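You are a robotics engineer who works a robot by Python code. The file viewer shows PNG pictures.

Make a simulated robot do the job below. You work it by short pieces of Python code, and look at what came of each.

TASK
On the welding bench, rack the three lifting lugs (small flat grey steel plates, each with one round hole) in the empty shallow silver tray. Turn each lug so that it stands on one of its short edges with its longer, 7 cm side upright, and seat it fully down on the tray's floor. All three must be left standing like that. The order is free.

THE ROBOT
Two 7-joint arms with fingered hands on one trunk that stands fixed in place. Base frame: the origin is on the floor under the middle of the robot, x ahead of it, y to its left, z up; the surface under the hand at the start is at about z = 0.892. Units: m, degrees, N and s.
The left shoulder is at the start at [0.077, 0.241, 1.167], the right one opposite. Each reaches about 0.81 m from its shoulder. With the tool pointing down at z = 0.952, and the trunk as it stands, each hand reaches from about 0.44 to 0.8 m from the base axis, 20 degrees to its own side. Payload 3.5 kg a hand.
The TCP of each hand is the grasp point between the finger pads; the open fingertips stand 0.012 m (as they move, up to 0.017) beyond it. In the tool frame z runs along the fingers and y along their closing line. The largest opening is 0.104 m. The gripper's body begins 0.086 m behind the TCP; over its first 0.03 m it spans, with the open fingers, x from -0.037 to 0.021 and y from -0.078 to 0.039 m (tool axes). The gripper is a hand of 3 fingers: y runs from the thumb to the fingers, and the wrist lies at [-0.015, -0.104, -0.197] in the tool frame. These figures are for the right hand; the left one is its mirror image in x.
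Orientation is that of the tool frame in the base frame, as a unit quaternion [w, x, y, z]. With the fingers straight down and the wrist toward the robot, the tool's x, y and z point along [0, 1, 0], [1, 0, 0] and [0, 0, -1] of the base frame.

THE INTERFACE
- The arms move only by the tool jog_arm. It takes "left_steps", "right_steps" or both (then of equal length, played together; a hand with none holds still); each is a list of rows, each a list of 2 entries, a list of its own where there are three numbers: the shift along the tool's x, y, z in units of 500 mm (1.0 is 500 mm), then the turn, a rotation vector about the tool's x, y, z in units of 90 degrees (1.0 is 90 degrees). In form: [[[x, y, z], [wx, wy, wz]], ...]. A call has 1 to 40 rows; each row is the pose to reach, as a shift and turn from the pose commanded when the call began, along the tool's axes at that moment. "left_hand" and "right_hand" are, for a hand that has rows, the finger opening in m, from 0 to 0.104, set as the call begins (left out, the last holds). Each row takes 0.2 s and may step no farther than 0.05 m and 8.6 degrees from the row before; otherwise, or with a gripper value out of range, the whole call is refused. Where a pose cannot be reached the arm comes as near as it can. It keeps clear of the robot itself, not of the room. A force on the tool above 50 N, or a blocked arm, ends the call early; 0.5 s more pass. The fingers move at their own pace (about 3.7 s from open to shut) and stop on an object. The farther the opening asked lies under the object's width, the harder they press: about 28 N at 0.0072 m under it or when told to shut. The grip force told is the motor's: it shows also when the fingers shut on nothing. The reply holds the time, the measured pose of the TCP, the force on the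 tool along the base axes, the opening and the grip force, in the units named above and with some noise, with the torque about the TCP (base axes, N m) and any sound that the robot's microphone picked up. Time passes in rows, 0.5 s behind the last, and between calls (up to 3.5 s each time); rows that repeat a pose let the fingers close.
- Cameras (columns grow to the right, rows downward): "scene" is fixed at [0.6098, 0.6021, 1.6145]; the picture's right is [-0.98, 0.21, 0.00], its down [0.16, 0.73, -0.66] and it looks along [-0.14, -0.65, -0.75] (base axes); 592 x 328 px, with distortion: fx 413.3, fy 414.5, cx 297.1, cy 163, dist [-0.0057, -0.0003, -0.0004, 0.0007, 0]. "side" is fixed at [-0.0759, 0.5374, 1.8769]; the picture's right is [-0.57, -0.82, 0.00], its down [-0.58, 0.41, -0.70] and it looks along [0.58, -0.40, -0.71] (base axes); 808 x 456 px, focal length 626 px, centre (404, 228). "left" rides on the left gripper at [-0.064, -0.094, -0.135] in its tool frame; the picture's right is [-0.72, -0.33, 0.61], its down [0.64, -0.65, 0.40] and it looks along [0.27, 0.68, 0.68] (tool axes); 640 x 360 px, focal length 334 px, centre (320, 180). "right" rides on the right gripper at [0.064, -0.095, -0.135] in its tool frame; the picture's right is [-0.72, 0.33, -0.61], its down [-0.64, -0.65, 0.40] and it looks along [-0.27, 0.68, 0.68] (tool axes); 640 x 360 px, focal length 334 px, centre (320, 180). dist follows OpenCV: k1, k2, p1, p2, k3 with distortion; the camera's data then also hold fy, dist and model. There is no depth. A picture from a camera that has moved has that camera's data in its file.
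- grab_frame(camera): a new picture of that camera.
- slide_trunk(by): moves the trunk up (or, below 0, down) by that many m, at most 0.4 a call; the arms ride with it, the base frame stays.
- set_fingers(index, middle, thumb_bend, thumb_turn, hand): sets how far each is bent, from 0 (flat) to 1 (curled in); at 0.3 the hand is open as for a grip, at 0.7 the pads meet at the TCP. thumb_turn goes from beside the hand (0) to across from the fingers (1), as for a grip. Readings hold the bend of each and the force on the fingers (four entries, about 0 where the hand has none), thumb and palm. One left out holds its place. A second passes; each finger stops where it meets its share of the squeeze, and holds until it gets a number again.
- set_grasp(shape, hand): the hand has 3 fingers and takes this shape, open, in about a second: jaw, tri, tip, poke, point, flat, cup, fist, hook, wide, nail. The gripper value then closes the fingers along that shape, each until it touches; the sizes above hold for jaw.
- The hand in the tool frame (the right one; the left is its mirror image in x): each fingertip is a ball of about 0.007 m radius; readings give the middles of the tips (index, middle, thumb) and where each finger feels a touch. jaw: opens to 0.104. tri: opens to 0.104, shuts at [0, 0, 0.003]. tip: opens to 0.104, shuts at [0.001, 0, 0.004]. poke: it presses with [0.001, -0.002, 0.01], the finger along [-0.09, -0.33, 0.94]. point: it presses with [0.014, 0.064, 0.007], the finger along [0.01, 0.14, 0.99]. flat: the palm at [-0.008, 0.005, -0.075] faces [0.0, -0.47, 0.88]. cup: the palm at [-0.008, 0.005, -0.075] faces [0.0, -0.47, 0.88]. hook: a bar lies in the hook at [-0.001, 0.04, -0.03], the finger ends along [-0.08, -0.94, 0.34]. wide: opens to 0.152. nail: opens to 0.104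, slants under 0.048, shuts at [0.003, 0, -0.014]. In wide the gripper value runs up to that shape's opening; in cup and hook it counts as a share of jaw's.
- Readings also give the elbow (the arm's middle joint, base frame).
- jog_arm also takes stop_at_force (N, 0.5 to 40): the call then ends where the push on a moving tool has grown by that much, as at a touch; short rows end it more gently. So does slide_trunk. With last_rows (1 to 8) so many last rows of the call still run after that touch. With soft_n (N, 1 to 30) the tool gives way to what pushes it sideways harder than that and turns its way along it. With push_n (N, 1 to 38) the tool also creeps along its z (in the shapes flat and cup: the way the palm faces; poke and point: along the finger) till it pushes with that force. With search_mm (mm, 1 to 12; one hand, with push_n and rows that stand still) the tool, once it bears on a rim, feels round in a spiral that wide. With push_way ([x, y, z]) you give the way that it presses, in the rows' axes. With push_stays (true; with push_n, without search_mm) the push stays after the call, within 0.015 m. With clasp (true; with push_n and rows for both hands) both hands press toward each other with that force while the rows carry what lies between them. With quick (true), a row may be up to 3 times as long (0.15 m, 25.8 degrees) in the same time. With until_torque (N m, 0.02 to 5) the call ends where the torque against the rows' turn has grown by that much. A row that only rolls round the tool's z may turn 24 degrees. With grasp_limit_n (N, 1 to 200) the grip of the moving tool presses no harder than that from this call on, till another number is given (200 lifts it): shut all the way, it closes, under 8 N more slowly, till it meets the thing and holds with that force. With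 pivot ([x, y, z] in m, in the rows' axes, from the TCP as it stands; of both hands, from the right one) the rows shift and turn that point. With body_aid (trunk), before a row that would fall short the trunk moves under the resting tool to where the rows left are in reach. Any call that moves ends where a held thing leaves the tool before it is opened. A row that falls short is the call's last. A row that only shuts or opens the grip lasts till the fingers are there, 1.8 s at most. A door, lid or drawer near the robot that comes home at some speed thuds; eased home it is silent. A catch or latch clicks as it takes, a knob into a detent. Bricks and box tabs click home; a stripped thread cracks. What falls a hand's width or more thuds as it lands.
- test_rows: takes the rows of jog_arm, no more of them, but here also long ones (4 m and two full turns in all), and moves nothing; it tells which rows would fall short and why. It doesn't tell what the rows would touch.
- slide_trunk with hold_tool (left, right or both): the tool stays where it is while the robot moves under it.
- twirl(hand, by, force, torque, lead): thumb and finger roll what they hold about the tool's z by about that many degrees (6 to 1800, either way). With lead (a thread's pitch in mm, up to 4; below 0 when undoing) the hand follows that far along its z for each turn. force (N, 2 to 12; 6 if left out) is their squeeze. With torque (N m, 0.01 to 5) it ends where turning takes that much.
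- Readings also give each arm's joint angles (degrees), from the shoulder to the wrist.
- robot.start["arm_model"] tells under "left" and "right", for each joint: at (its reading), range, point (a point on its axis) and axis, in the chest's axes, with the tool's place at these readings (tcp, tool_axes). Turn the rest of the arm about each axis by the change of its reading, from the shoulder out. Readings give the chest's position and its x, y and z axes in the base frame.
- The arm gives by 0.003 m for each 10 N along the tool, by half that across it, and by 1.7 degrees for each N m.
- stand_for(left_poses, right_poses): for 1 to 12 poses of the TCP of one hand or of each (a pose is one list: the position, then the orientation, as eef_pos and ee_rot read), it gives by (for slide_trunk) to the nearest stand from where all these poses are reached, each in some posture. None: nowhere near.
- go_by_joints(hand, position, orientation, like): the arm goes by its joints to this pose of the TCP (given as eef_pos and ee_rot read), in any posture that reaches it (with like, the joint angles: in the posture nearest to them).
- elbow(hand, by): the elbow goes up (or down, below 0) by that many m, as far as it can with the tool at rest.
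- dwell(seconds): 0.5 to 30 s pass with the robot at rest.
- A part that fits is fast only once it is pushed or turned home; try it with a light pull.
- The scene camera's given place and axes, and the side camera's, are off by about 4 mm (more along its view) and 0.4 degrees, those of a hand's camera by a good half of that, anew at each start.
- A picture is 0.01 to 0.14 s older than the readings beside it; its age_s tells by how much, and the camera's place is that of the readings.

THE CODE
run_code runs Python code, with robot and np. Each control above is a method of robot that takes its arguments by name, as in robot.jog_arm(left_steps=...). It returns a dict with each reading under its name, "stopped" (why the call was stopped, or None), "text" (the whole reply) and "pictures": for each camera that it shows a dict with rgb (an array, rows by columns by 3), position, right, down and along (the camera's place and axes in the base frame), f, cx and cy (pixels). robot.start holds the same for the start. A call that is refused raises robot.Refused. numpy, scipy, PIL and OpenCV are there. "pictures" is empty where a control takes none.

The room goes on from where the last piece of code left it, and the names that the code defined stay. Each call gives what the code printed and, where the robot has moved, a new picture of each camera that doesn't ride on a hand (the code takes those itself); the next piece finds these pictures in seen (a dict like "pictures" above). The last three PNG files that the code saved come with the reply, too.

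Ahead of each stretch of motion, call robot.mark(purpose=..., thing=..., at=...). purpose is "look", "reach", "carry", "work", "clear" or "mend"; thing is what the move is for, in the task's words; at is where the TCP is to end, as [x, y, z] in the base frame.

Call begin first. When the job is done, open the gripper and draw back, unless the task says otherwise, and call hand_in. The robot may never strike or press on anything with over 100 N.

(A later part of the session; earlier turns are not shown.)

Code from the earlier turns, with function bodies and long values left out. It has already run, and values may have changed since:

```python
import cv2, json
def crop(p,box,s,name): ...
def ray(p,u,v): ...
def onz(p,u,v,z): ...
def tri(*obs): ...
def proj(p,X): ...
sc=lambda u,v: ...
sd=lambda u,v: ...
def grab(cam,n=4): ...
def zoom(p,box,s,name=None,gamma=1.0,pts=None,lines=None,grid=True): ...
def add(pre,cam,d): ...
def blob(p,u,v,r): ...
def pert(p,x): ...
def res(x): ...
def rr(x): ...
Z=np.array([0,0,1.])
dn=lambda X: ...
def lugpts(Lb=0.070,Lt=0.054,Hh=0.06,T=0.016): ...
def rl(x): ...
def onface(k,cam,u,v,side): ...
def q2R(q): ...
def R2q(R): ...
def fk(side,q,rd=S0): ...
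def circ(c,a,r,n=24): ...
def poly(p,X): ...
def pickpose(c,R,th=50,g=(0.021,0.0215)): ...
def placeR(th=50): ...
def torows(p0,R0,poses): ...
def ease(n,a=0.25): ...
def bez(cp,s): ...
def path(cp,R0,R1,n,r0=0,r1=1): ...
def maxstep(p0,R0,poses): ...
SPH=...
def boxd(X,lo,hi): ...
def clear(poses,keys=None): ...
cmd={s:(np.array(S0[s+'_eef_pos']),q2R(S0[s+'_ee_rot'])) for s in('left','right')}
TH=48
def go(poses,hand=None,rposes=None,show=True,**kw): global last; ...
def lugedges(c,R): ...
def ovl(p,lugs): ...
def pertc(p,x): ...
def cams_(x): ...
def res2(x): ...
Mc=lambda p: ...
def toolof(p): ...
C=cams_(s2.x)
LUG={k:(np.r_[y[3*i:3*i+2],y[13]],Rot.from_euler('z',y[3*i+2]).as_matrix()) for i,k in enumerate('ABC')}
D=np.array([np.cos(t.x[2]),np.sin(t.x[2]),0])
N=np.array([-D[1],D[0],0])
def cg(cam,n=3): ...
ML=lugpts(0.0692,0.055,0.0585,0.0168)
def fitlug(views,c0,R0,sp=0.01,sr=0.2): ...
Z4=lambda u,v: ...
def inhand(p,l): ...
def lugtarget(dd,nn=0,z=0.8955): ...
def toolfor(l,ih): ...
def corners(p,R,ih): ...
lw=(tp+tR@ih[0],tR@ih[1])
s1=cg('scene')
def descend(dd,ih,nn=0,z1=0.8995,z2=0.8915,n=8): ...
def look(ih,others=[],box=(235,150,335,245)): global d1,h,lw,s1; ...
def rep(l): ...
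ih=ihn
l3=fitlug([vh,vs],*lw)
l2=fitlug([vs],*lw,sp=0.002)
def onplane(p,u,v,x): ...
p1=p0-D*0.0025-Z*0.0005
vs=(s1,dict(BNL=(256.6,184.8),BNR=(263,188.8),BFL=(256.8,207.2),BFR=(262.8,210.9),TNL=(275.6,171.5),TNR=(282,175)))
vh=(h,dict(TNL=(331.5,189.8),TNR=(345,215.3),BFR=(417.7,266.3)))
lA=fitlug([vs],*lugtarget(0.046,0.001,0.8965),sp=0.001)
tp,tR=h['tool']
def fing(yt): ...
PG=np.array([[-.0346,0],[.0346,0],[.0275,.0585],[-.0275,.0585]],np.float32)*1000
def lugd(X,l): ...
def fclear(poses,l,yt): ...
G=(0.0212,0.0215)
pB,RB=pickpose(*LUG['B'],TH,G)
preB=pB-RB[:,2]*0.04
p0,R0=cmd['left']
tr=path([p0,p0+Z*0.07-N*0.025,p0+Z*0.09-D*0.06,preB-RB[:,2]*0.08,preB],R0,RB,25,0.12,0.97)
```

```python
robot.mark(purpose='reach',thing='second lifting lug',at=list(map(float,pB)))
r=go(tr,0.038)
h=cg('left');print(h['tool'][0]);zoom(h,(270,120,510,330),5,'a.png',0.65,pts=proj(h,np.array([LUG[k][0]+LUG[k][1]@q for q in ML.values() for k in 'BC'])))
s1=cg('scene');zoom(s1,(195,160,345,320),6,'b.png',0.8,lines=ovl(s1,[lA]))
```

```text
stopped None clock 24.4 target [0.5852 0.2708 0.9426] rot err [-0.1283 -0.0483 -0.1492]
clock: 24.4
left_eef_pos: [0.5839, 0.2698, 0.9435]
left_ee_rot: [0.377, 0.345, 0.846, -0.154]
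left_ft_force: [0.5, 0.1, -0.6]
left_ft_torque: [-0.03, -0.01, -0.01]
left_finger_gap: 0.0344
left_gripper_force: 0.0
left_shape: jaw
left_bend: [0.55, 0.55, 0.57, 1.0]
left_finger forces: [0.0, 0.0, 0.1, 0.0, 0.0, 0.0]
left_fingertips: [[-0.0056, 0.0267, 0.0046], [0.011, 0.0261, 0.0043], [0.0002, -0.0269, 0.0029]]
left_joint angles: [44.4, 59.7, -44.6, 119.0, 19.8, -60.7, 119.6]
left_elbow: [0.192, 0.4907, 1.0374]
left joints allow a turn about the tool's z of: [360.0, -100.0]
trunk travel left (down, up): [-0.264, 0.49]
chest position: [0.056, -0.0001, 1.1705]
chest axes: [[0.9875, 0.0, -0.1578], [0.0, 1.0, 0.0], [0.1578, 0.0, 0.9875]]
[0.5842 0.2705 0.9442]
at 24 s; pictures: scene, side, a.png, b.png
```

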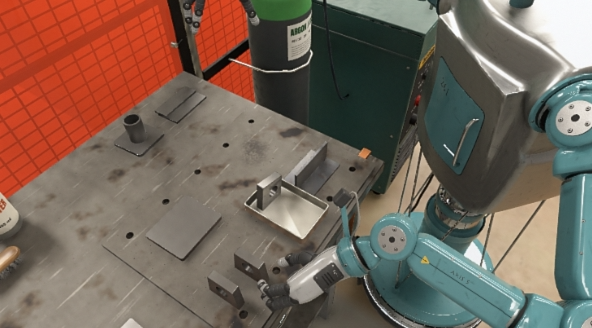

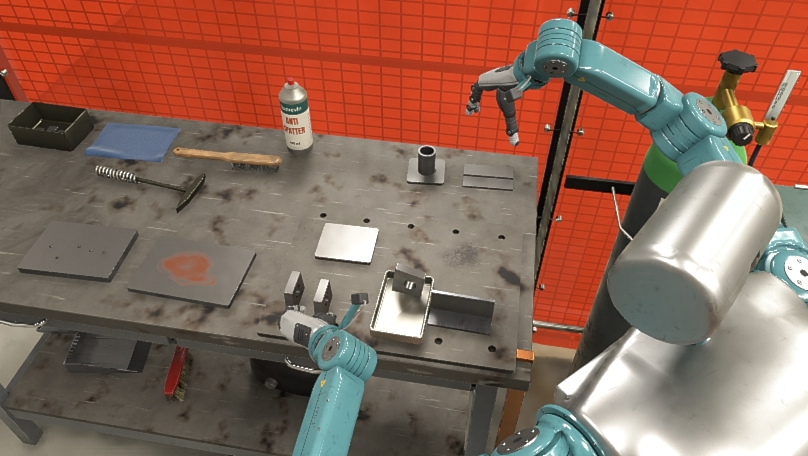

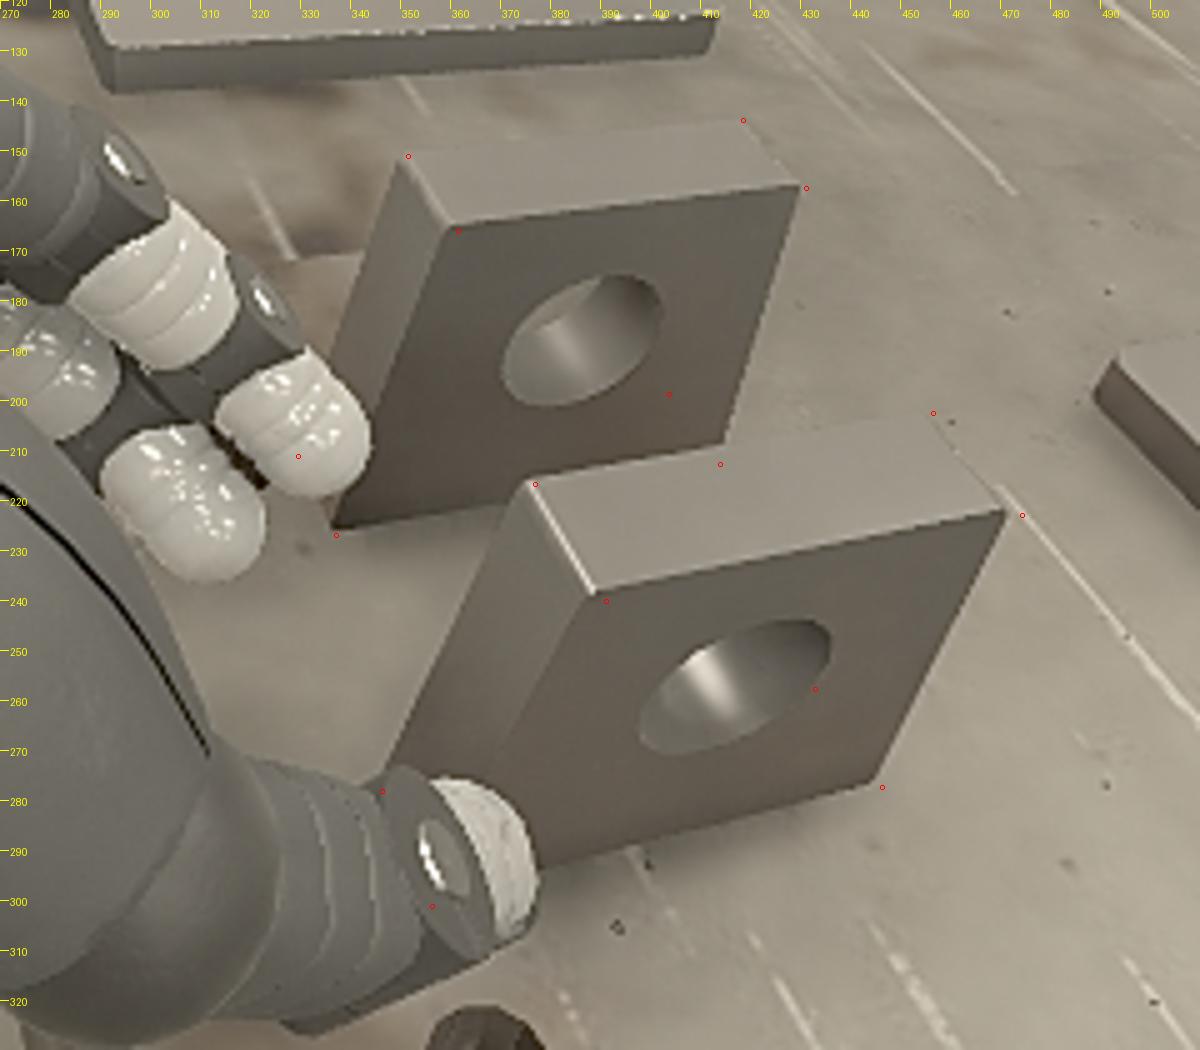

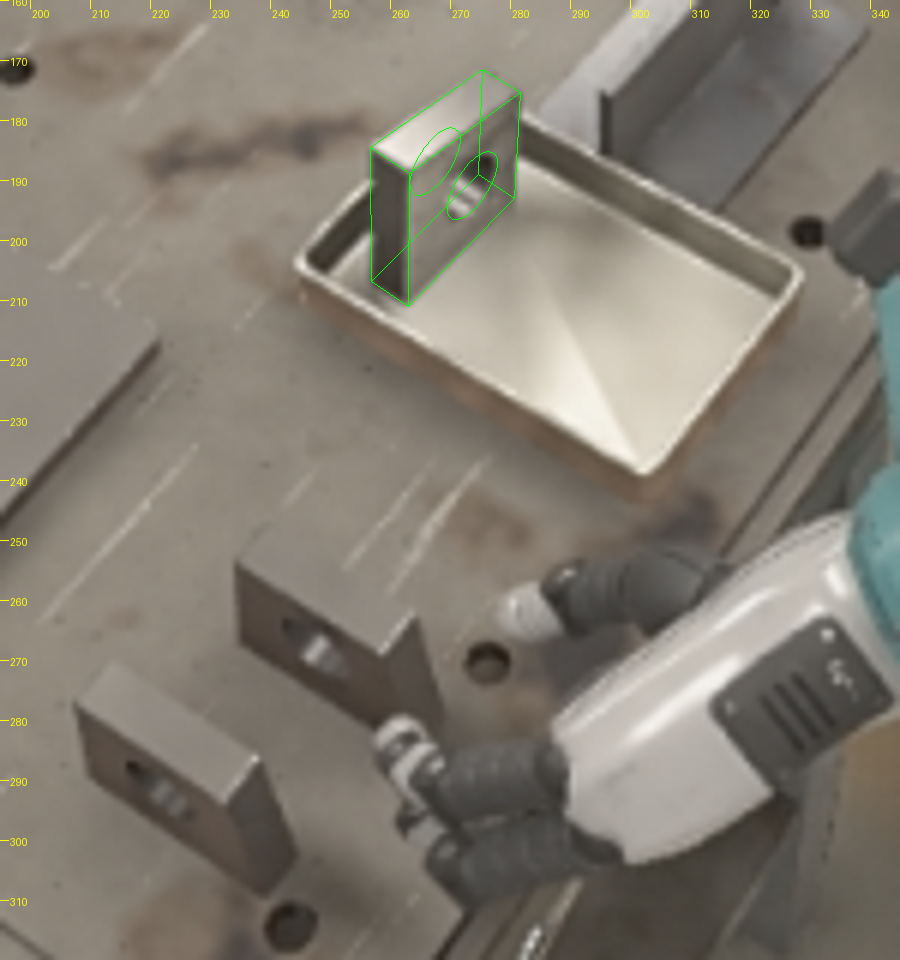

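```python
lb=fitlug([(h,dict(TNL=(375,215.7),TNR=(389,238.8),TFL=(454.5,201.8),TFR=(471.8,221.6),BFR=(444.4,276.2)))],*LUG['B'],0.0015,0.005)
lc=fitlug([(h,dict(TNL=(349.8,150.6),TNR=(359.8,165.2),TFR=(430,156.5),BNR=(335.8,226)))],*LUG['C'],0.0015,0.005)
off=lb[0]-LUG['B'][0]
cmd['left']=(h['tool'][0]-off,h['tool'][1]);print(cmd['left'][0])
p0,R0=cmd['left']
robot.mark(purpose='reach',thing='second lifting lug',at=list(map(float,pB)))
r=go(path([p0,pB],R0,RB,6),0.032)
if not r['stopped'] and np.linalg.norm(r['left_ft_force'])<3:
    r=go([(pB,RB)],0.0)
ih=(RB.T@(LUG['B'][0]-pB),RB.T@LUG['B'][1])
look(ih,[LUG['C']],(200,235,300,320))
```

```text
shift(lug axes) [-0.0005  0.0014 -0.0003] rot [-0.0302  0.0072  0.0613] rms px 0.10492641579992458
shift(lug axes) [-0.001   0.0006  0.0006] rot [-0.0057 -0.1137 -0.0167] rms px 0.21887703916500711
[0.5836 0.2692 0.9445]
stopped None clock 26.1 target [0.6064 0.2499 0.9158] rot err [-0.1424  0.1059 -0.0269]
clock: 26.1
left_eef_pos: [0.6075, 0.2504, 0.9138]
left_ee_rot: [0.376, 0.346, 0.846, -0.153]
left_ft_force: [-0.2, 0.3, -0.3]
left_ft_torque: [0.0, 0.02, 0.02]
left_finger_gap: 0.0308
left_gripper_force: 0.0
left_shape: jaw
left_bend: [0.57, 0.58, 0.58, 1.0]
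left_finger forces: [0.1, 0.0, 0.0, 0.0, 0.1, 0.0]
left_fingertips: [[-0.0058, 0.0228, 0.0034], [0.0102, 0.0231, 0.0039], [0.0003, -0.0237, 0.003]]
left_joint angles: [44.7, 52.3, -46.7, 112.0, 15.1, -59.3, 118.4]
left_elbow: [0.2102, 0.4676, 1.015]
left joints allow a turn about the tool's z of: [350.0, -110.0]
trunk travel left (down, up): [-0.264, 0.49]
chest position: [0.0559, -0.0001, 1.1705]
chest axes: [[0.9875, 0.0, -0.1577], [0.0, 1.0, 0.0], [0.1577, 0.0, 0.9875]]
stopped None clock 27.7 target [0.6064 0.2499 0.9158] rot err [-0.0058  0.1631 -0.0877]
clock: 27.7
left_eef_pos: [0.6074, 0.2501, 0.9135]
left_ee_rot: [0.375, 0.346, 0.846, -0.154]
left_ft_force: [0.9, 1.1, 0.7]
left_mean force: [-0.01, 0.11, -0.04]
left_ft_torque: [0.0, 0.01, 0.02]
left_finger_gap: 0.0085
left_gripper_force: 28.1
left_shape: jaw
left_bend: [0.67, 0.67, 0.65, 1.0]
left_finger forces: [18.8, 8.6, 0.1, 0.0, 26.9, 0.0]
left_fingertips: [[-0.0063, 0.01, 0.0041], [0.0107, 0.01, 0.0034], [0.0001, -0.0142, 0.003]]
left_touch: [[-0.0058, 0.0062, 0.0041], [0.0104, 0.0068, 0.0025], [0.0004, -0.0092, 0.0024]]
left_joint angles: [44.7, 52.3, -46.7, 112.0, 15.0, -59.3, 118.5]
left_elbow: [0.2102, 0.4676, 1.015]
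left joints allow a turn about the tool's z of: [350.0, -110.0]
trunk travel left (down, up): [-0.264, 0.49]
chest position: [0.056, 0.0, 1.1705]
chest axes: [[0.9875, 0.0, -0.1578], [0.0, 1.0, 0.0], [0.1578, 0.0, 0.9875]]
tool [0.6062 0.2509 0.9147] {'TFL': array([-0.0016,  0.1613,  0.9492]), 'BFL': array([0.0054, 0.1615, 0.8907]), 'BFR': array([0.0059, 0.1447, 0.8907]), 'BNL': array([-0.0638,  0.1592,  0.8909])}
at 28 s; pictures: scene, side, a.png, b.png
```

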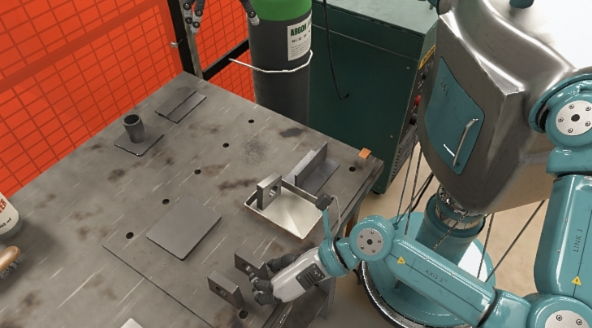

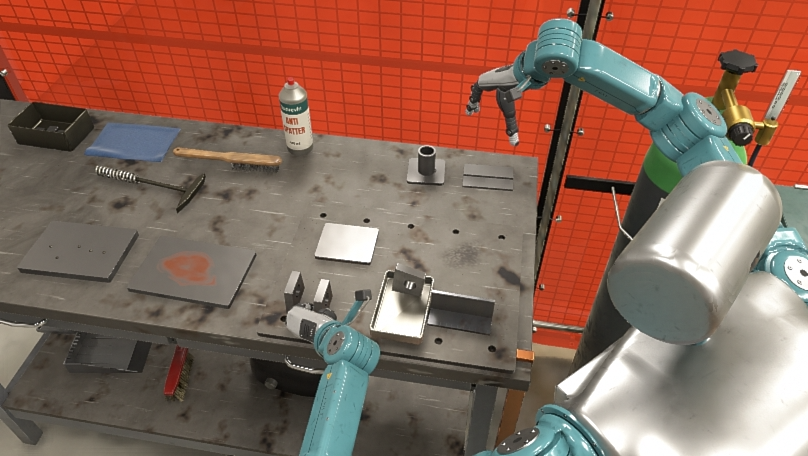

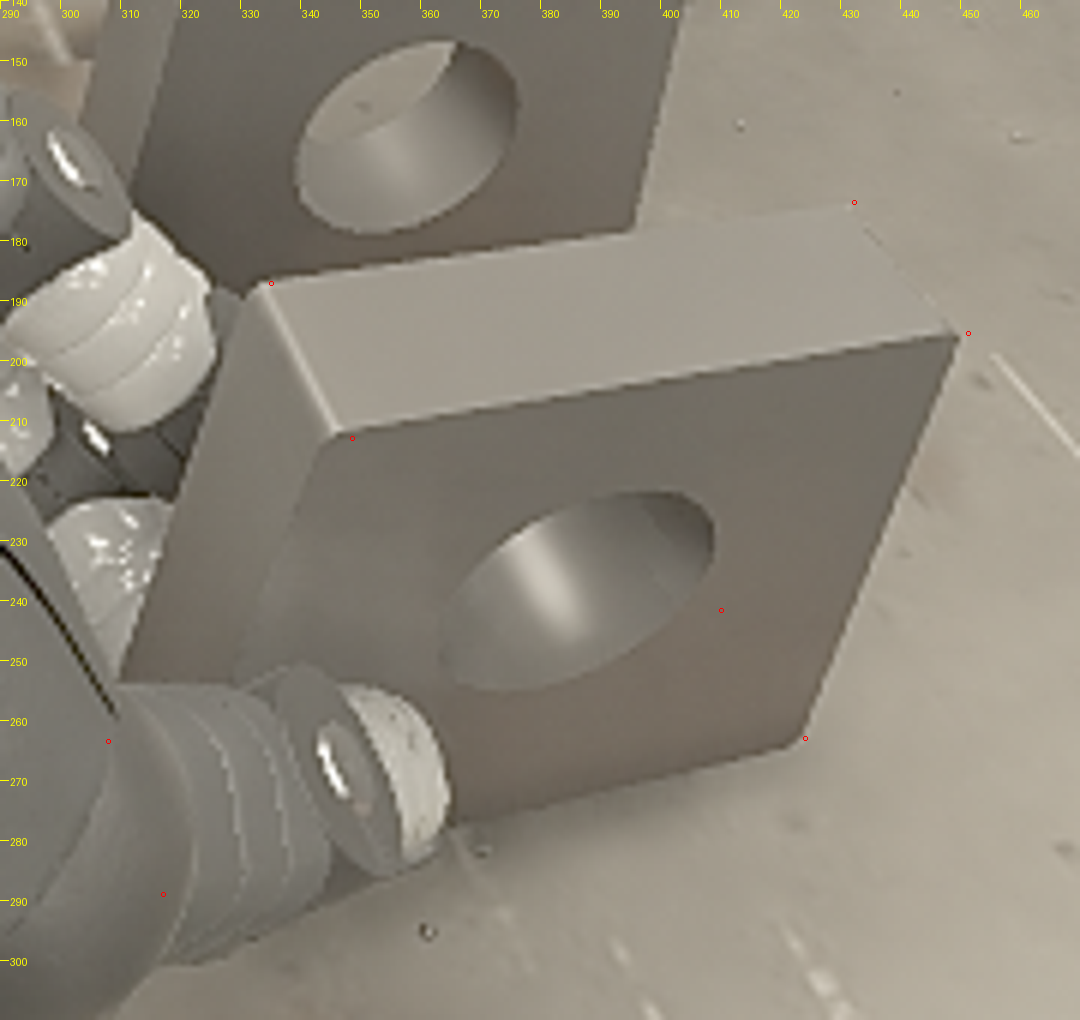

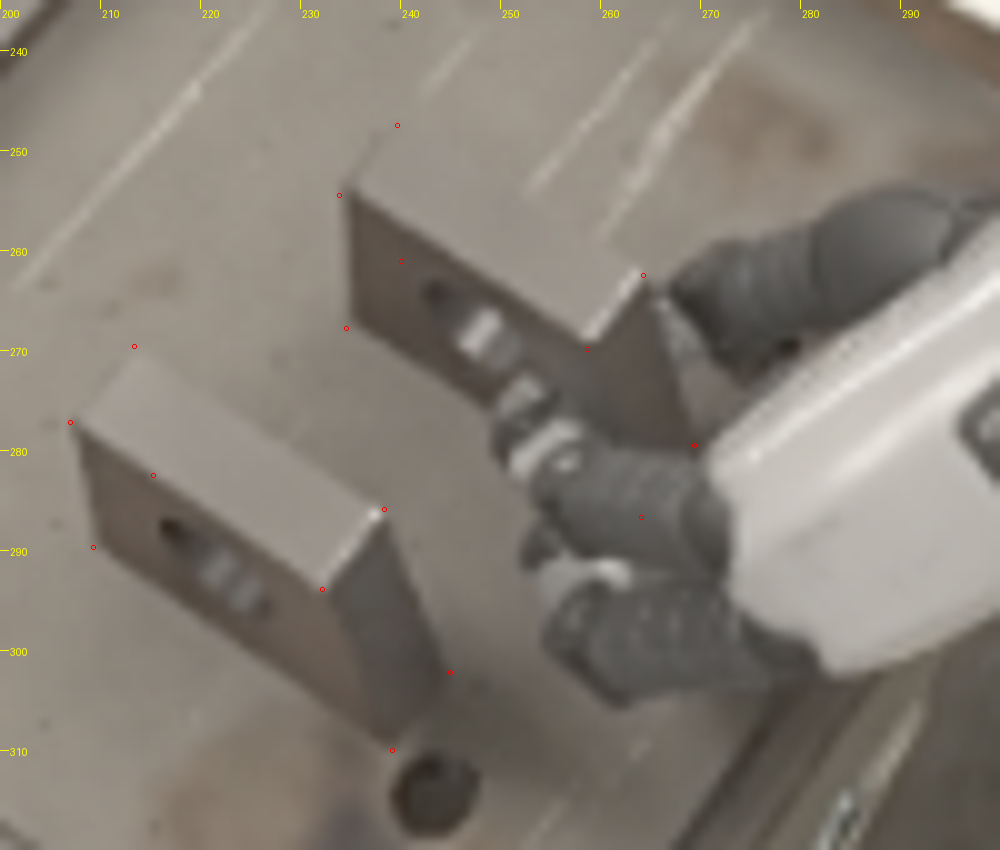

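```python
l1=fitlug([(h,dict(TNL=(333,186.8),TNR=(346,212.5),TFL=(430,173.5),TFR=(450,195.8),BFR=(423,264)))],*lw,0.0015,0.01)
ih=inhand(h,l1);print('touches',[ih[1].T@(np.array(q)-ih[0]) for q in last['left_touch']])
for dn_ in (-0.050,-0.053,-0.055):
  for dm in (-0.002,-0.004,-0.006,-0.008):
    pm=toolfor(lugtarget(dm,0,0.897),ih);pn=toolfor(lugtarget(dn_,0,0.897),ih)
    print(dn_,dm,'mid hand vs A',fclear([pm],lA,0.019),'mid hand vs near',fclear([pm],lugtarget(dn_,0,0.897),0.019),'near hand vs mid',fclear([pn],lugtarget(dm,0,0.897),0.019))
pP,RP=toolfor(lugtarget(-0.052,0,0.897),ih)
hov=pP+Z*0.03
p0,R0=cmd['left']
cp=path([p0,p0+Z*0.10,hov+Z*0.05,hov],R0,RP,24,0.12,0.97)
print(maxstep(p0,R0,cp),clear(cp,['web','tray']))
print(fclear(cp,LUG['C'],0.012),fclear(cp,lA,0.012).min())
print([round(min(lugd(q,LUG['C']) for q in corners(p,R,ih).values()),3) for p,R in cp])
for p,R in cp[::2]:
    cs=np.array([dn(q) for q in corners(p,R,ih).values()]);print(cs.min(0),cs.max(0))
print(robot.test_rows(left_steps=torows(p0,R0,cp+[(pP,RP)]))['text'])
```

```text
shift(lug axes) [-0.0012 -0.0002  0.0002] rot [-0.3588  0.0548 -0.2337] rms px 0.2845477900138655
touches [array([-0.0157,  0.0062,  0.0252]), array([-0.0277,  0.0068,  0.0143]), array([-0.021 , -0.0092,  0.0217])]
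-0.05 -0.002 mid hand vs A [-0.0016] mid hand vs near [0.0026] near hand vs mid [-0.0002]
-0.05 -0.004 mid hand vs A [0.0001] mid hand vs near [0.0008] near hand vs mid [-0.0021]
-0.05 -0.006 mid hand vs A [0.0019] mid hand vs near [-0.001] near hand vs mid [-0.0039]
-0.05 -0.008 mid hand vs A [0.0035] mid hand vs near [-0.0026] near hand vs mid [-0.0053]
-0.053 -0.002 mid hand vs A [-0.0016] mid hand vs near [0.0051] near hand vs mid [0.0024]
-0.053 -0.004 mid hand vs A [0.0001] mid hand vs near [0.0035] near hand vs mid [0.0007]
-0.053 -0.006 mid hand vs A [0.0019] mid hand vs near [0.0017] near hand vs mid [-0.0012]
-0.053 -0.008 mid hand vs A [0.0035] mid hand vs near [-0.0001] near hand vs mid [-0.003]
-0.055 -0.002 mid hand vs A [-0.0016] mid hand vs near [0.0067] near hand vs mid [0.004]
-0.055 -0.004 mid hand vs A [0.0001] mid hand vs near [0.0051] near hand vs mid [0.0024]
-0.055 -0.006 mid hand vs A [0.0019] mid hand vs near [0.0035] near hand vs mid [0.0007]
-0.055 -0.008 mid hand vs A [0.0035] mid hand vs near [0.0017] near hand vs mid [-0.0012]
(np.float64(0.011424642759469325), np.float64(7.788409916145067)) {'web': np.float64(0.0901), 'tray': np.float64(0.0635)}
[0.0196 0.0199 0.0207 0.022  0.0242 0.0277 0.0349 0.0453 0.0575 0.0705
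 0.0838 0.0971 0.11   0.1222 0.134  0.1456 0.157  0.1679 0.1777 0.1849
 0.1887 0.1899 0.19   0.1897] 0.05934195474661532
[np.float64(0.044), np.float64(0.044), np.float64(0.045), np.float64(0.046), np.float64(0.049), np.float64(0.052), np.float64(0.056), np.float64(0.061), np.float64(0.068), np.float64(0.077), np.float64(0.087), np.float64(0.098), np.float64(0.109), np.float64(0.12), np.float64(0.132), np.float64(0.142), np.float64(0.151), np.float64(0.159), np.float64(0.166), np.float64(0.171), np.float64(0.173), np.float64(0.173), np.float64(0.173), np.float64(0.173)]
[-0.0641  0.1418  0.894 ] [0.0055 0.1607 0.9527]
[-0.0641  0.1412  0.9026] [0.0055 0.16   0.9613]
[-0.0651  0.1359  0.917 ] [0.0043 0.1558 0.979 ]
[-0.0683  0.1172  0.9299] [0.0036 0.1496 0.9999]
[-0.0717  0.0914  0.9375] [0.0058 0.1393 1.0161]
[-0.0737  0.0644  0.9424] [0.0046 0.1245 1.0264]
[-0.0741  0.0383  0.9454] [0.     0.1064 1.031 ]
[-0.0728  0.0143  0.947 ] [-0.0077  0.0856  1.0302]
[-0.07   -0.0066  0.947 ] [-0.018   0.0628  1.0239]
[-0.0659 -0.0231  0.9436] [-0.0299  0.0395  1.0144]
[-0.0622 -0.0339  0.9353] [-0.0394  0.0295  1.0051]
[-0.0605 -0.036   0.9288] [-0.0433  0.0294  0.9976]
every row is in reach
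left fingertips at the last pose, as now bent (base frame): [[0.503, 0.138, 0.943], [0.512, 0.145, 0.956], [0.489, 0.158, 0.948]]
at 28 s; pictures: scene, side
```

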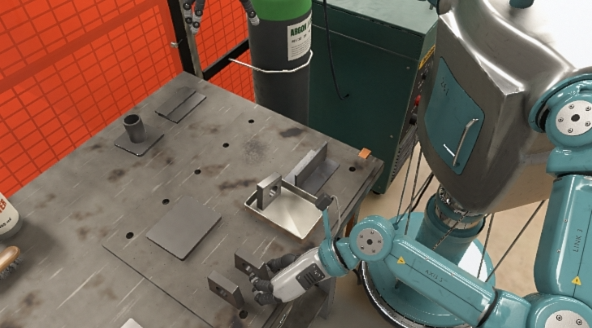

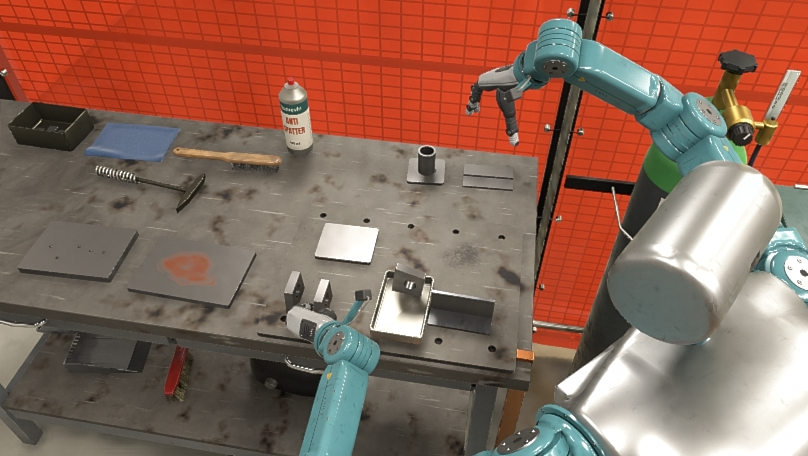

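```python
for th,g in ((48,G),(58,(0.023,0.023)),(65,(0.0235,0.024)),(70,(0.024,0.0245))):
  pC,RC=pickpose(*LUG['C'],th,g);ihc=(RC.T@(LUG['C'][0]-pC),RC.T@LUG['C'][1])
  for st_n,st_m in ((0,0),(0.007,0),(0.007,-0.007)):
    pm=toolfor(lugtarget(-0.007,st_m,0.897),ihc)
    print(th,st_n,st_m,'vs A',fclear([pm],lA,0.019),'vs near',fclear([pm],lugtarget(-0.053,st_n,0.897),0.019),clear([pm],['web']))
print('plate edge',dn(onz(C['side'],400,357,0.892)),dn(onz(C['side'],260,332,0.892)))
```

```text
48 0 0 vs A [0.003] vs near [0.0016] {'web': np.float64(0.0409)}
48 0.007 0 vs A [0.003] vs near [0.0025] {'web': np.float64(0.0409)}
48 0.007 -0.007 vs A [0.0035] vs near [0.0034] {'web': np.float64(0.0409)}
58 0 0 vs A [0.0048] vs near [0.0034] {'web': np.float64(0.0507)}
58 0.007 0 vs A [0.0048] vs near [0.0042] {'web': np.float64(0.0507)}
58 0.007 -0.007 vs A [0.0052] vs near [0.0051] {'web': np.float64(0.0504)}
65 0 0 vs A [0.0048] vs near [0.004] {'web': np.float64(0.0566)}
65 0.007 0 vs A [0.0048] vs near [0.0049] {'web': np.float64(0.0566)}
65 0.007 -0.007 vs A [0.0051] vs near [0.0057] {'web': np.float64(0.0557)}
70 0 0 vs A [0.0048] vs near [0.0045] {'web': np.float64(0.0608)}
70 0.007 0 vs A [0.0048] vs near [0.0054] {'web': np.float64(0.0608)}
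70 0.007 -0.007 vs A [0.0051] vs near [0.006] {'web': np.float64(0.0595)}
plate edge [-0.1064 -0.0153  0.892 ] [-0.1041  0.256   0.892 ]
at 28 s; pictures: none, as the robot has not moved
```

```python
pP,RP=toolfor(lugtarget(-0.053,0.003,0.897),ih)
hov=pP+Z*0.028
cp=path([p0,p0+Z*0.10,hov+Z*0.05,hov],R0,RP,24,0.12,0.97)
ih0=ih
robot.mark(purpose='carry',thing='second lifting lug',at=list(map(float,pP)))
r=go(cp)
look(ih,[lA],(245,160,345,250))
```

```text
stopped None clock 32.9 target [0.4979 0.1484 0.9789] rot err [ 0.062  -0.1412  0.0253]
clock: 32.9
left_eef_pos: [0.4988, 0.1495, 0.977]
left_ee_rot: [-0.151, 0.847, 0.336, 0.384]
left_ft_force: [-0.1, -0.1, -3.3]
left_ft_torque: [-0.02, 0.01, 0.03]
left_finger_gap: 0.008
left_gripper_force: 27.9
left_shape: jaw
left_bend: [0.67, 0.67, 0.65, 1.0]
left_finger forces: [18.6, 8.0, 0.1, 0.1, 26.7, 0.0]
left_fingertips: [[-0.0072, 0.0104, 0.0043], [0.0108, 0.0111, 0.0037], [-0.0013, -0.0142, 0.003]]
left_touch: [[-0.0067, 0.0075, 0.0045], [0.0107, 0.0077, 0.0042], [-0.0013, -0.0091, 0.0027]]
left_joint angles: [83.6, 39.4, -85.3, 134.9, 19.3, -94.8, 25.2]
left_elbow: [0.3204, 0.4135, 1.1023]
left joints allow a turn about the tool's z of: [230.0, -120.0]
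trunk travel left (down, up): [-0.264, 0.49]
chest position: [0.0562, 0.0, 1.1706]
chest axes: [[0.9875, 0.0, -0.1579], [0.0, 1.0, -0.0001], [0.1579, 0.0001, 0.9875]]
tool [0.4972 0.1488 0.9782] {'TFL': array([-0.0455, -0.0268,  0.9243]), 'BFL': array([-0.0458,  0.0321,  0.9242]), 'BFR': array([-0.0626,  0.0321,  0.9243]), 'BNL': array([-0.0454,  0.0239,  0.9929])}
at 33 s; pictures: scene, side, a.png, b.png
```

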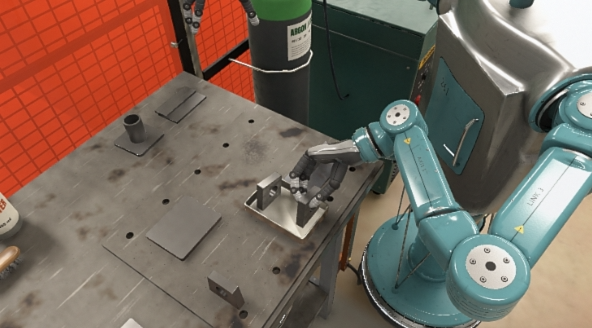

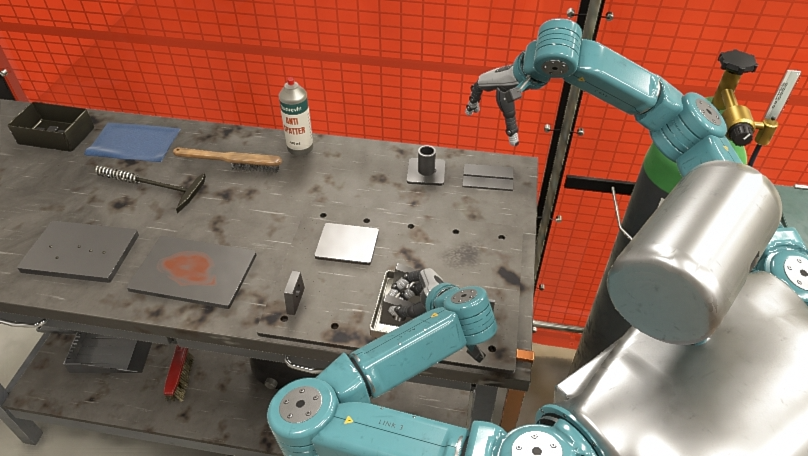

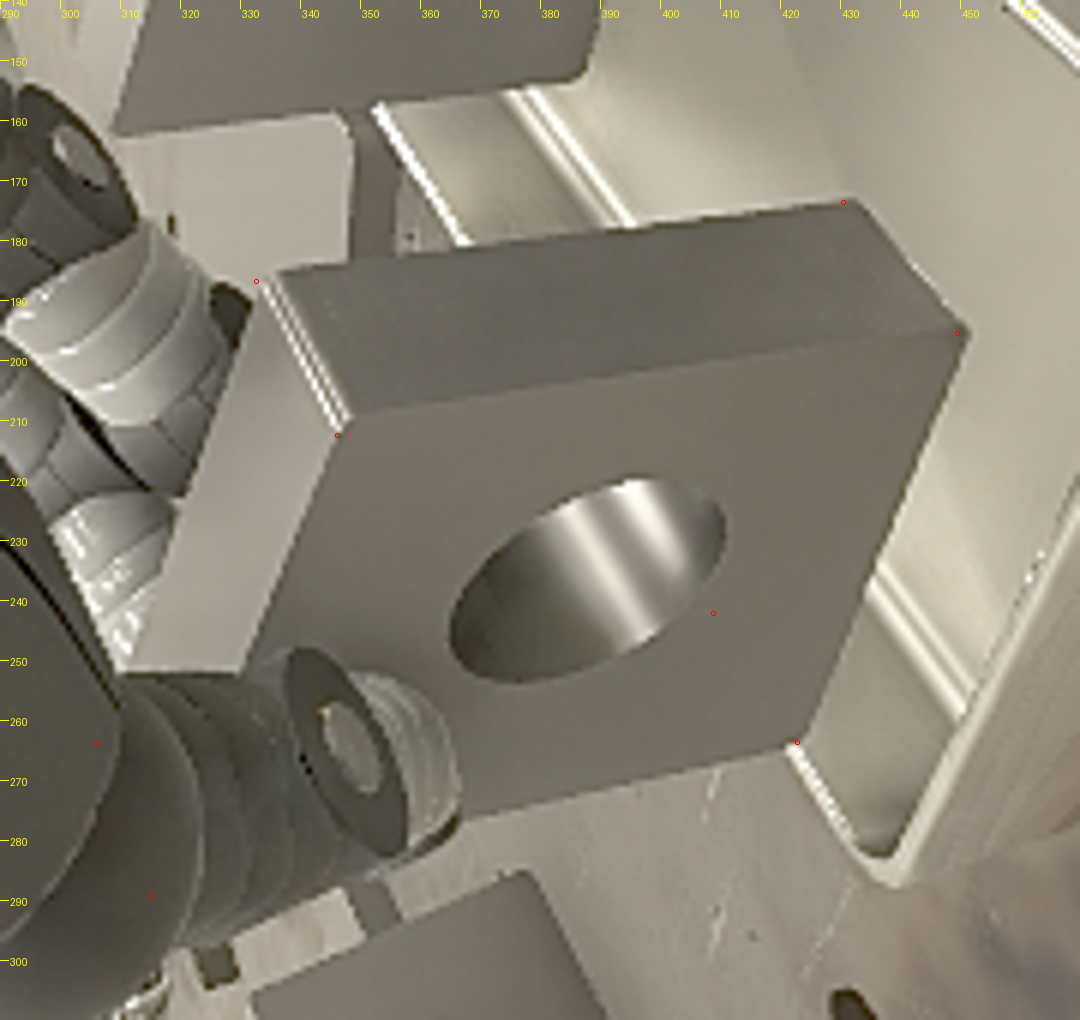

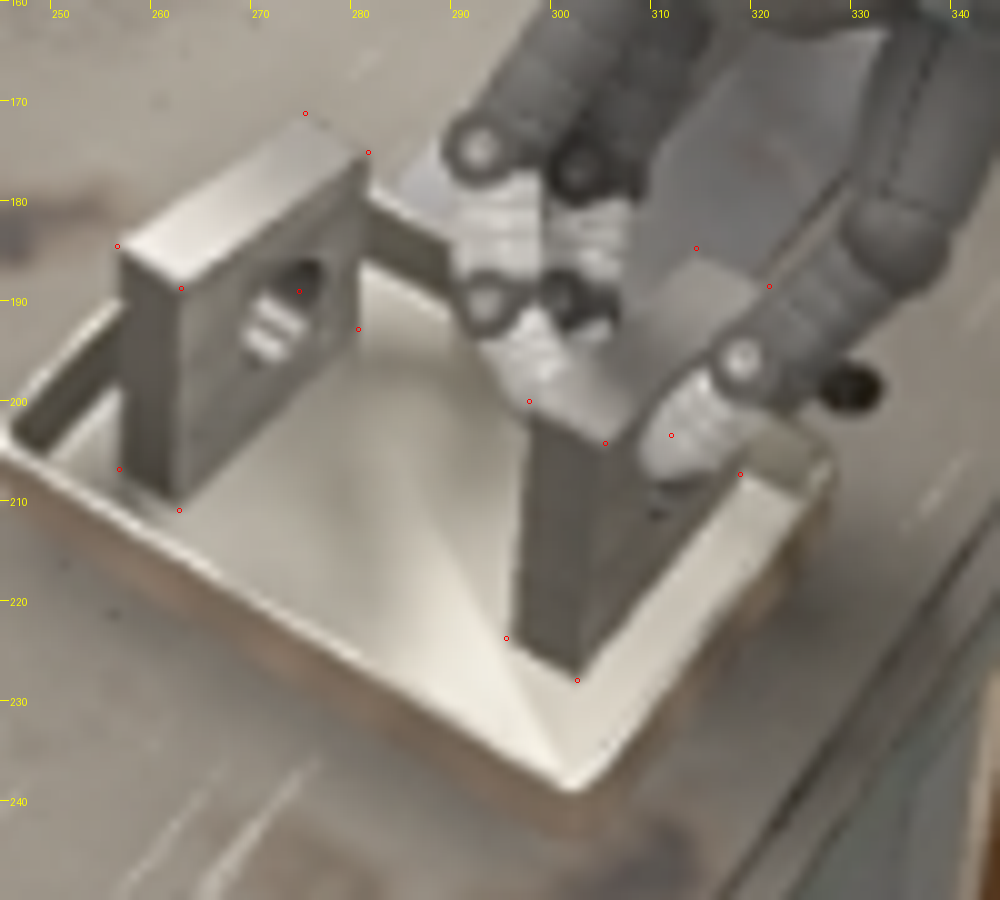

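```python
vh=(h,dict(TNL=(334.7,185),TNR=(348,210.3),TFL=(432.3,172.7),TFR=(452,195),BFR=(423,264)))
vs=(s1,dict(BNL=(298,200.3),BNR=(305.7,204.7),BFL=(296,223.6),BFR=(303,227.9),TNL=(314.5,185)))
l3=fitlug([vh,vs],*lw);rep(l3)
ih=inhand(h,l3);cmd['left']=h['tool']
ps=descend(-0.0527,ih,0.003,z1=0.9005,z2=0.8925,n=6)
robot.mark(purpose='carry',thing='second lifting lug',at=list(map(float,ps[-5][0])))
r=go(ps,stop_at_force=3.5)
look(ih,[lA],(245,160,345,250))
```

```text
shift(lug axes) [ 0.0002 -0.      0.0007] rot [-0.0587  0.6074 -0.3354] rms px 0.29747107069461287
{'TFL': array([-0.0456, -0.027 ,  0.9233]), 'TFR': array([-0.0624, -0.0272,  0.9235]), 'BFL': array([-0.046 ,  0.0319,  0.9239]), 'BFR': array([-0.0628,  0.0318,  0.9241]), 'BNL': array([-0.0452,  0.0229,  0.9925])}
off about D,N,Z 0.5342428919165176 0.5940677671293205 0.35473299397580643
stopped stopped in row 13 (left hand): the force on the tool changed by as much as was asked; the commanded pose now lies on the row's line, as far along as the tool got clock 36.0 target [0.4987 0.1489 0.947 ] rot err [-0.0873  0.3554  0.4087]
clock: 36.0
left_eef_pos: [0.4999, 0.148, 0.9519]
left_ee_rot: [-0.148, 0.848, 0.333, 0.384]
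left_ft_force: [-0.1, 0.0, -3.1]
left_ft_torque: [0.01, 0.01, -0.03]
left_finger_gap: 0.0077
left_gripper_force: 28.3
left_shape: jaw
left_bend: [0.67, 0.68, 0.65, 1.0]
left_finger forces: [18.5, 7.7, 0.0, 0.0, 26.5, 0.0]
left_fingertips: [[-0.0048, 0.0115, 0.0034], [0.012, 0.011, 0.0028], [-0.0013, -0.0142, 0.003]]
left_touch: [[-0.0057, 0.0066, 0.0039], [0.011, 0.0058, 0.003], [-0.0005, -0.0089, 0.0035]]
left_joint angles: [80.1, 39.9, -87.5, 133.2, 14.6, -91.6, 26.0]
left_elbow: [0.3104, 0.4132, 1.0871]
left joints allow a turn about the tool's z of: [240.0, -120.0]
trunk travel left (down, up): [-0.264, 0.49]
chest position: [0.0561, -0.0001, 1.1705]
chest axes: [[0.9875, 0.0, -0.1578], [0.0, 1.0, 0.0], [0.1578, 0.0, 0.9875]]
stopped in row 13 (left hand): the force on the tool changed by as much as was asked; the commanded pose now lies on the row's line, as far along as the tool got
tool [0.5002 0.1491 0.9499] {'TFL': array([-0.0438, -0.0252,  0.8953]), 'BFL': array([-0.0436,  0.0337,  0.8954]), 'BFR': array([-0.0604,  0.0338,  0.8955]), 'BNL': array([-0.0432,  0.0253,  0.9641])}
at 36 s; pictures: scene, side, a.png, b.png
```

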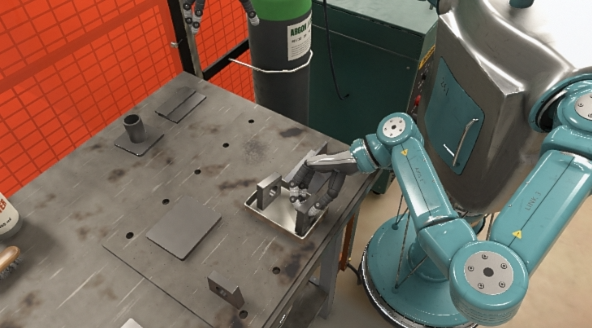

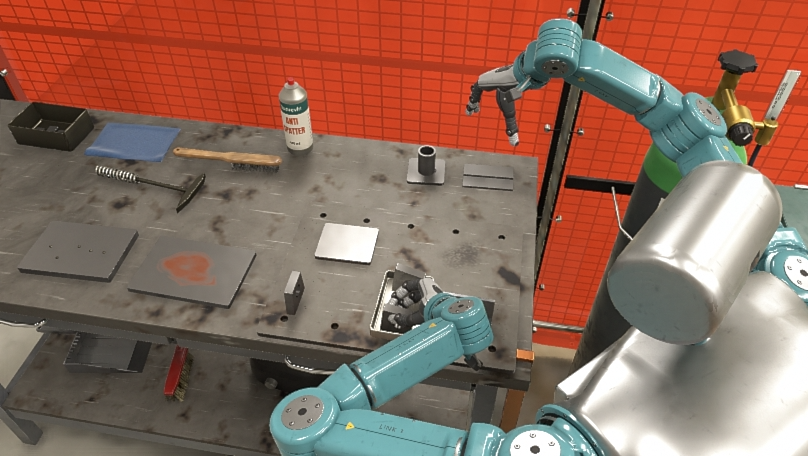

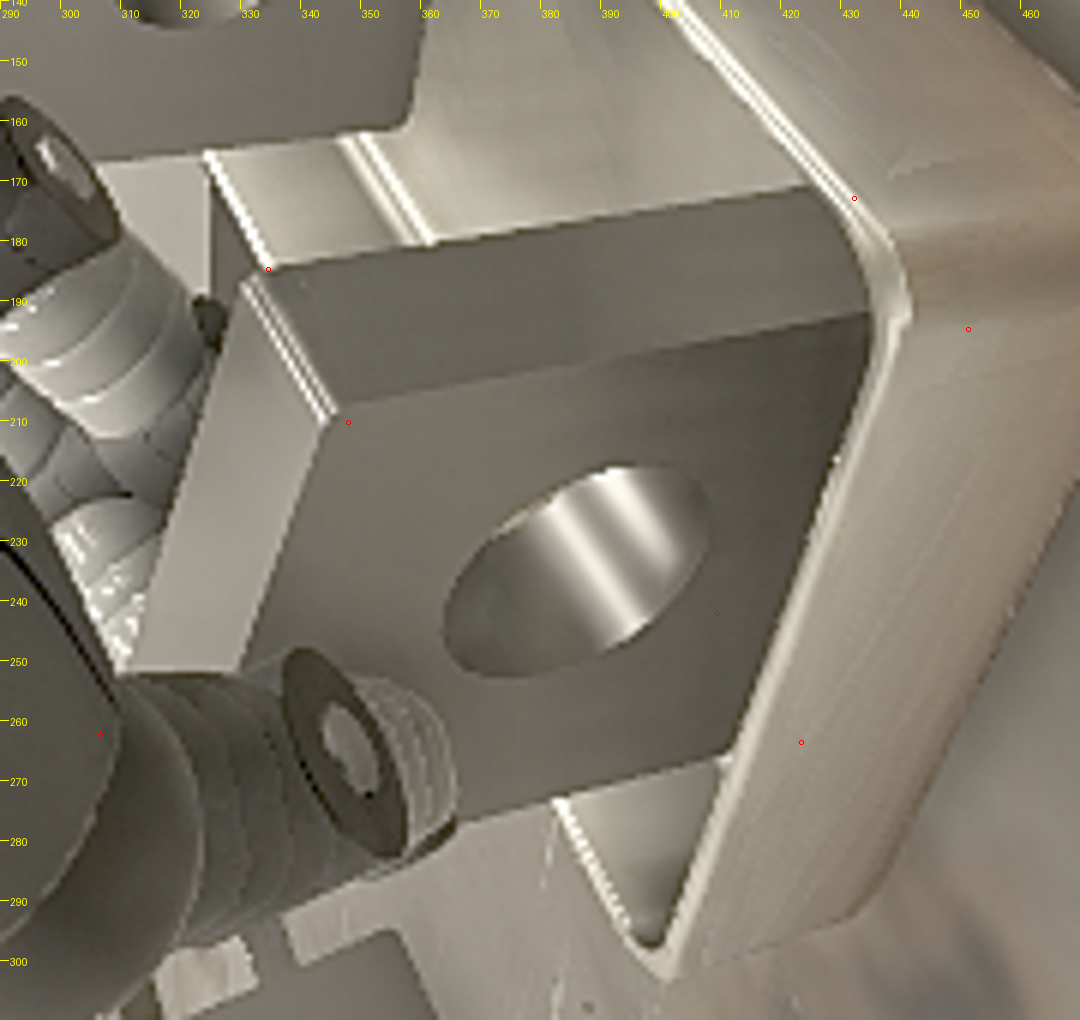

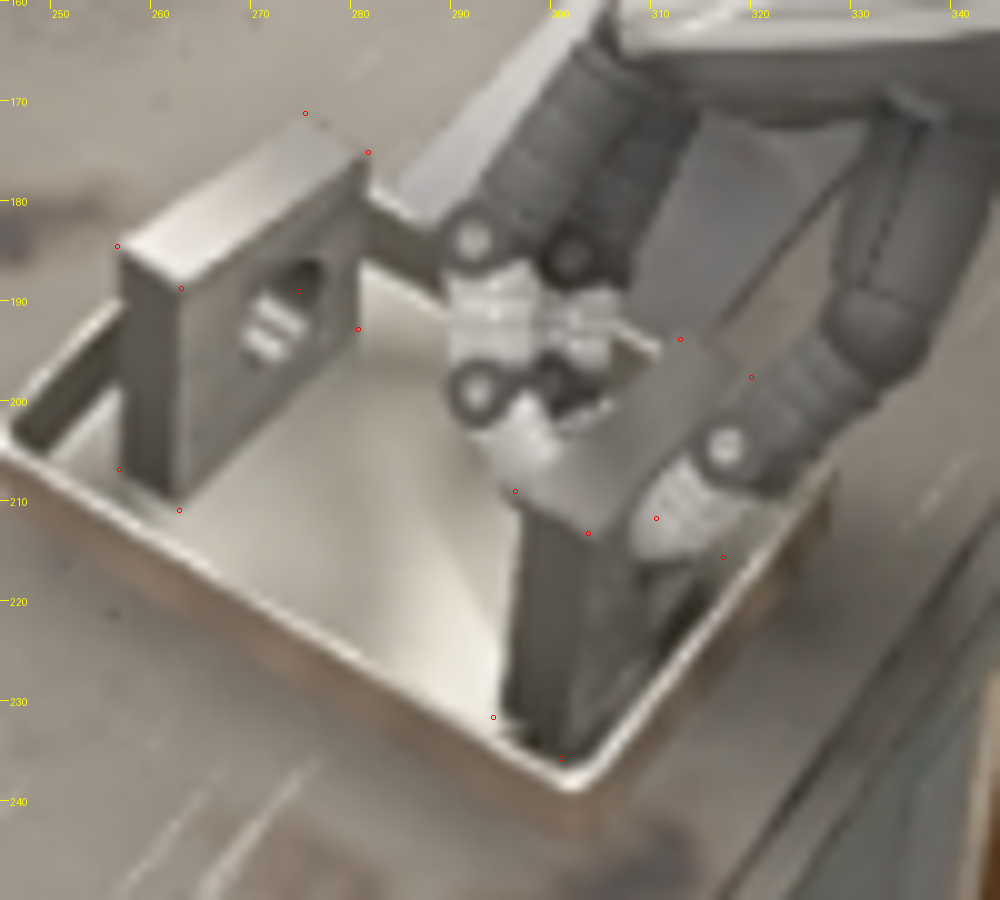

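```python
cmd['left']=((h['tool'][0]+cmd['left'][0])/2,cmd['left'][1])
p0,R0=cmd['left'];p1=p0-Z*0.0008
robot.mark(purpose='clear',thing='second lifting lug',at=list(map(float,p1)))
r=go([(p1,R0)]*4,0.038)
look(ih,[lA],(245,160,345,250))
lB=lugtarget(-0.053,0.003,0.897)
THC=60;GC=(0.0228,0.0232)
pC,RC=pickpose(*LUG['C'],THC,GC);preC=pC-RC[:,2]*0.04
p0,R0=cmd['left']
tr=path([p0,p0+Z*0.07-N*0.02,p0+Z*0.075+N*0.05-D*0.01,preC-RC[:,2]*0.06+Z*0.01,preC],R0,RC,25,0.12,0.97)
print(maxstep(p0,R0,tr),clear(tr+[(pC,RC)],['web','tray']))
print(fclear(tr+[(pC,RC)],lB,0.026));print(fclear(tr+[(pC,RC)],LUG['C'],0.026),fclear(tr,lA,0.026).min())
print('lowest',min((pC+RC@c)[2]-r_ for c,r_ in fing(0.02)),min((pC+RC@c)[2]-r_ for c,r_ in SPH),dn(pC+RC@[0.037,0,-0.086]),dn(pC+RC@[0.028,0,-0.06]))
print(robot.test_rows(left_steps=torows(p0,R0,tr+[(pC,RC)]))['text'])
```

```text
stopped None clock 37.9 target [0.5    0.1485 0.9501] rot err [ 0.1262 -0.1311 -0.1775]
clock: 37.9
left_eef_pos: [0.5013, 0.1489, 0.9504]
left_ee_rot: [-0.148, 0.848, 0.335, 0.383]
left_ft_force: [-0.7, 0.0, 0.5]
left_mean force: [0.45, -0.05, -0.04]
left_ft_torque: [0.01, 0.0, 0.0]
left_finger_gap: 0.0371
left_gripper_force: 0.2
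left_shape: jaw
left_bend: [0.55, 0.55, 0.55, 1.0]
left_finger forces: [0.0, 0.0, 0.0, 0.1, 0.0, 0.1]
left_fingertips: [[-0.0059, 0.0263, 0.0039], [0.0114, 0.026, 0.0035], [-0.0001, -0.0271, 0.003]]
left_joint angles: [79.9, 39.9, -87.6, 133.1, 14.2, -91.4, 26.1]
left_elbow: [0.3126, 0.4102, 1.0858]
left joints allow a turn about the tool's z of: [240.0, -120.0]
trunk travel left (down, up): [-0.264, 0.49]
chest position: [0.056, -0.0001, 1.1706]
chest axes: [[0.9875, 0.0, -0.1577], [0.0, 1.0, 0.0], [0.1577, 0.0, 0.9875]]
tool [0.5004 0.1485 0.9478] {'TFL': array([-0.0433, -0.0253,  0.8931]), 'BFL': array([-0.0432,  0.0336,  0.8933]), 'BFR': array([-0.06  ,  0.0336,  0.8934]), 'BNL': array([-0.0428,  0.0251,  0.9619])}
(np.float64(0.014193556762145626), np.float64(7.914546950256853)) {'web': np.float64(0.0701), 'tray': np.float64(0.0625)}
[0.0092 0.0093 0.0094 0.0117 0.0169 0.0227 0.0265 0.0334 0.0389 0.0454
 0.053  0.0613 0.0702 0.0793 0.0886 0.098  0.1076 0.1172 0.1264 0.1341
 0.139  0.1405 0.1399 0.1389 0.1381 0.1164]
[0.1834 0.1845 0.186  0.187  0.1856 0.179  0.1679 0.1547 0.1409 0.1269
 0.1131 0.0998 0.087  0.0752 0.0647 0.0561 0.0492 0.0425 0.0388 0.0354
 0.0325 0.03   0.0273 0.0252 0.0236 0.0106] 0.04011496568558247
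lowest 0.8983785077255414 0.9214401093406792 [-0.1386  0.2075  0.9279] [-0.1116  0.2085  0.9227]
every row is in reach
left fingertips at the last pose, as now bent (base frame): [[0.677, 0.302, 0.919], [0.671, 0.308, 0.904], [0.637, 0.267, 0.914]]
at 38 s; pictures: scene, side, a.png, b.png
```

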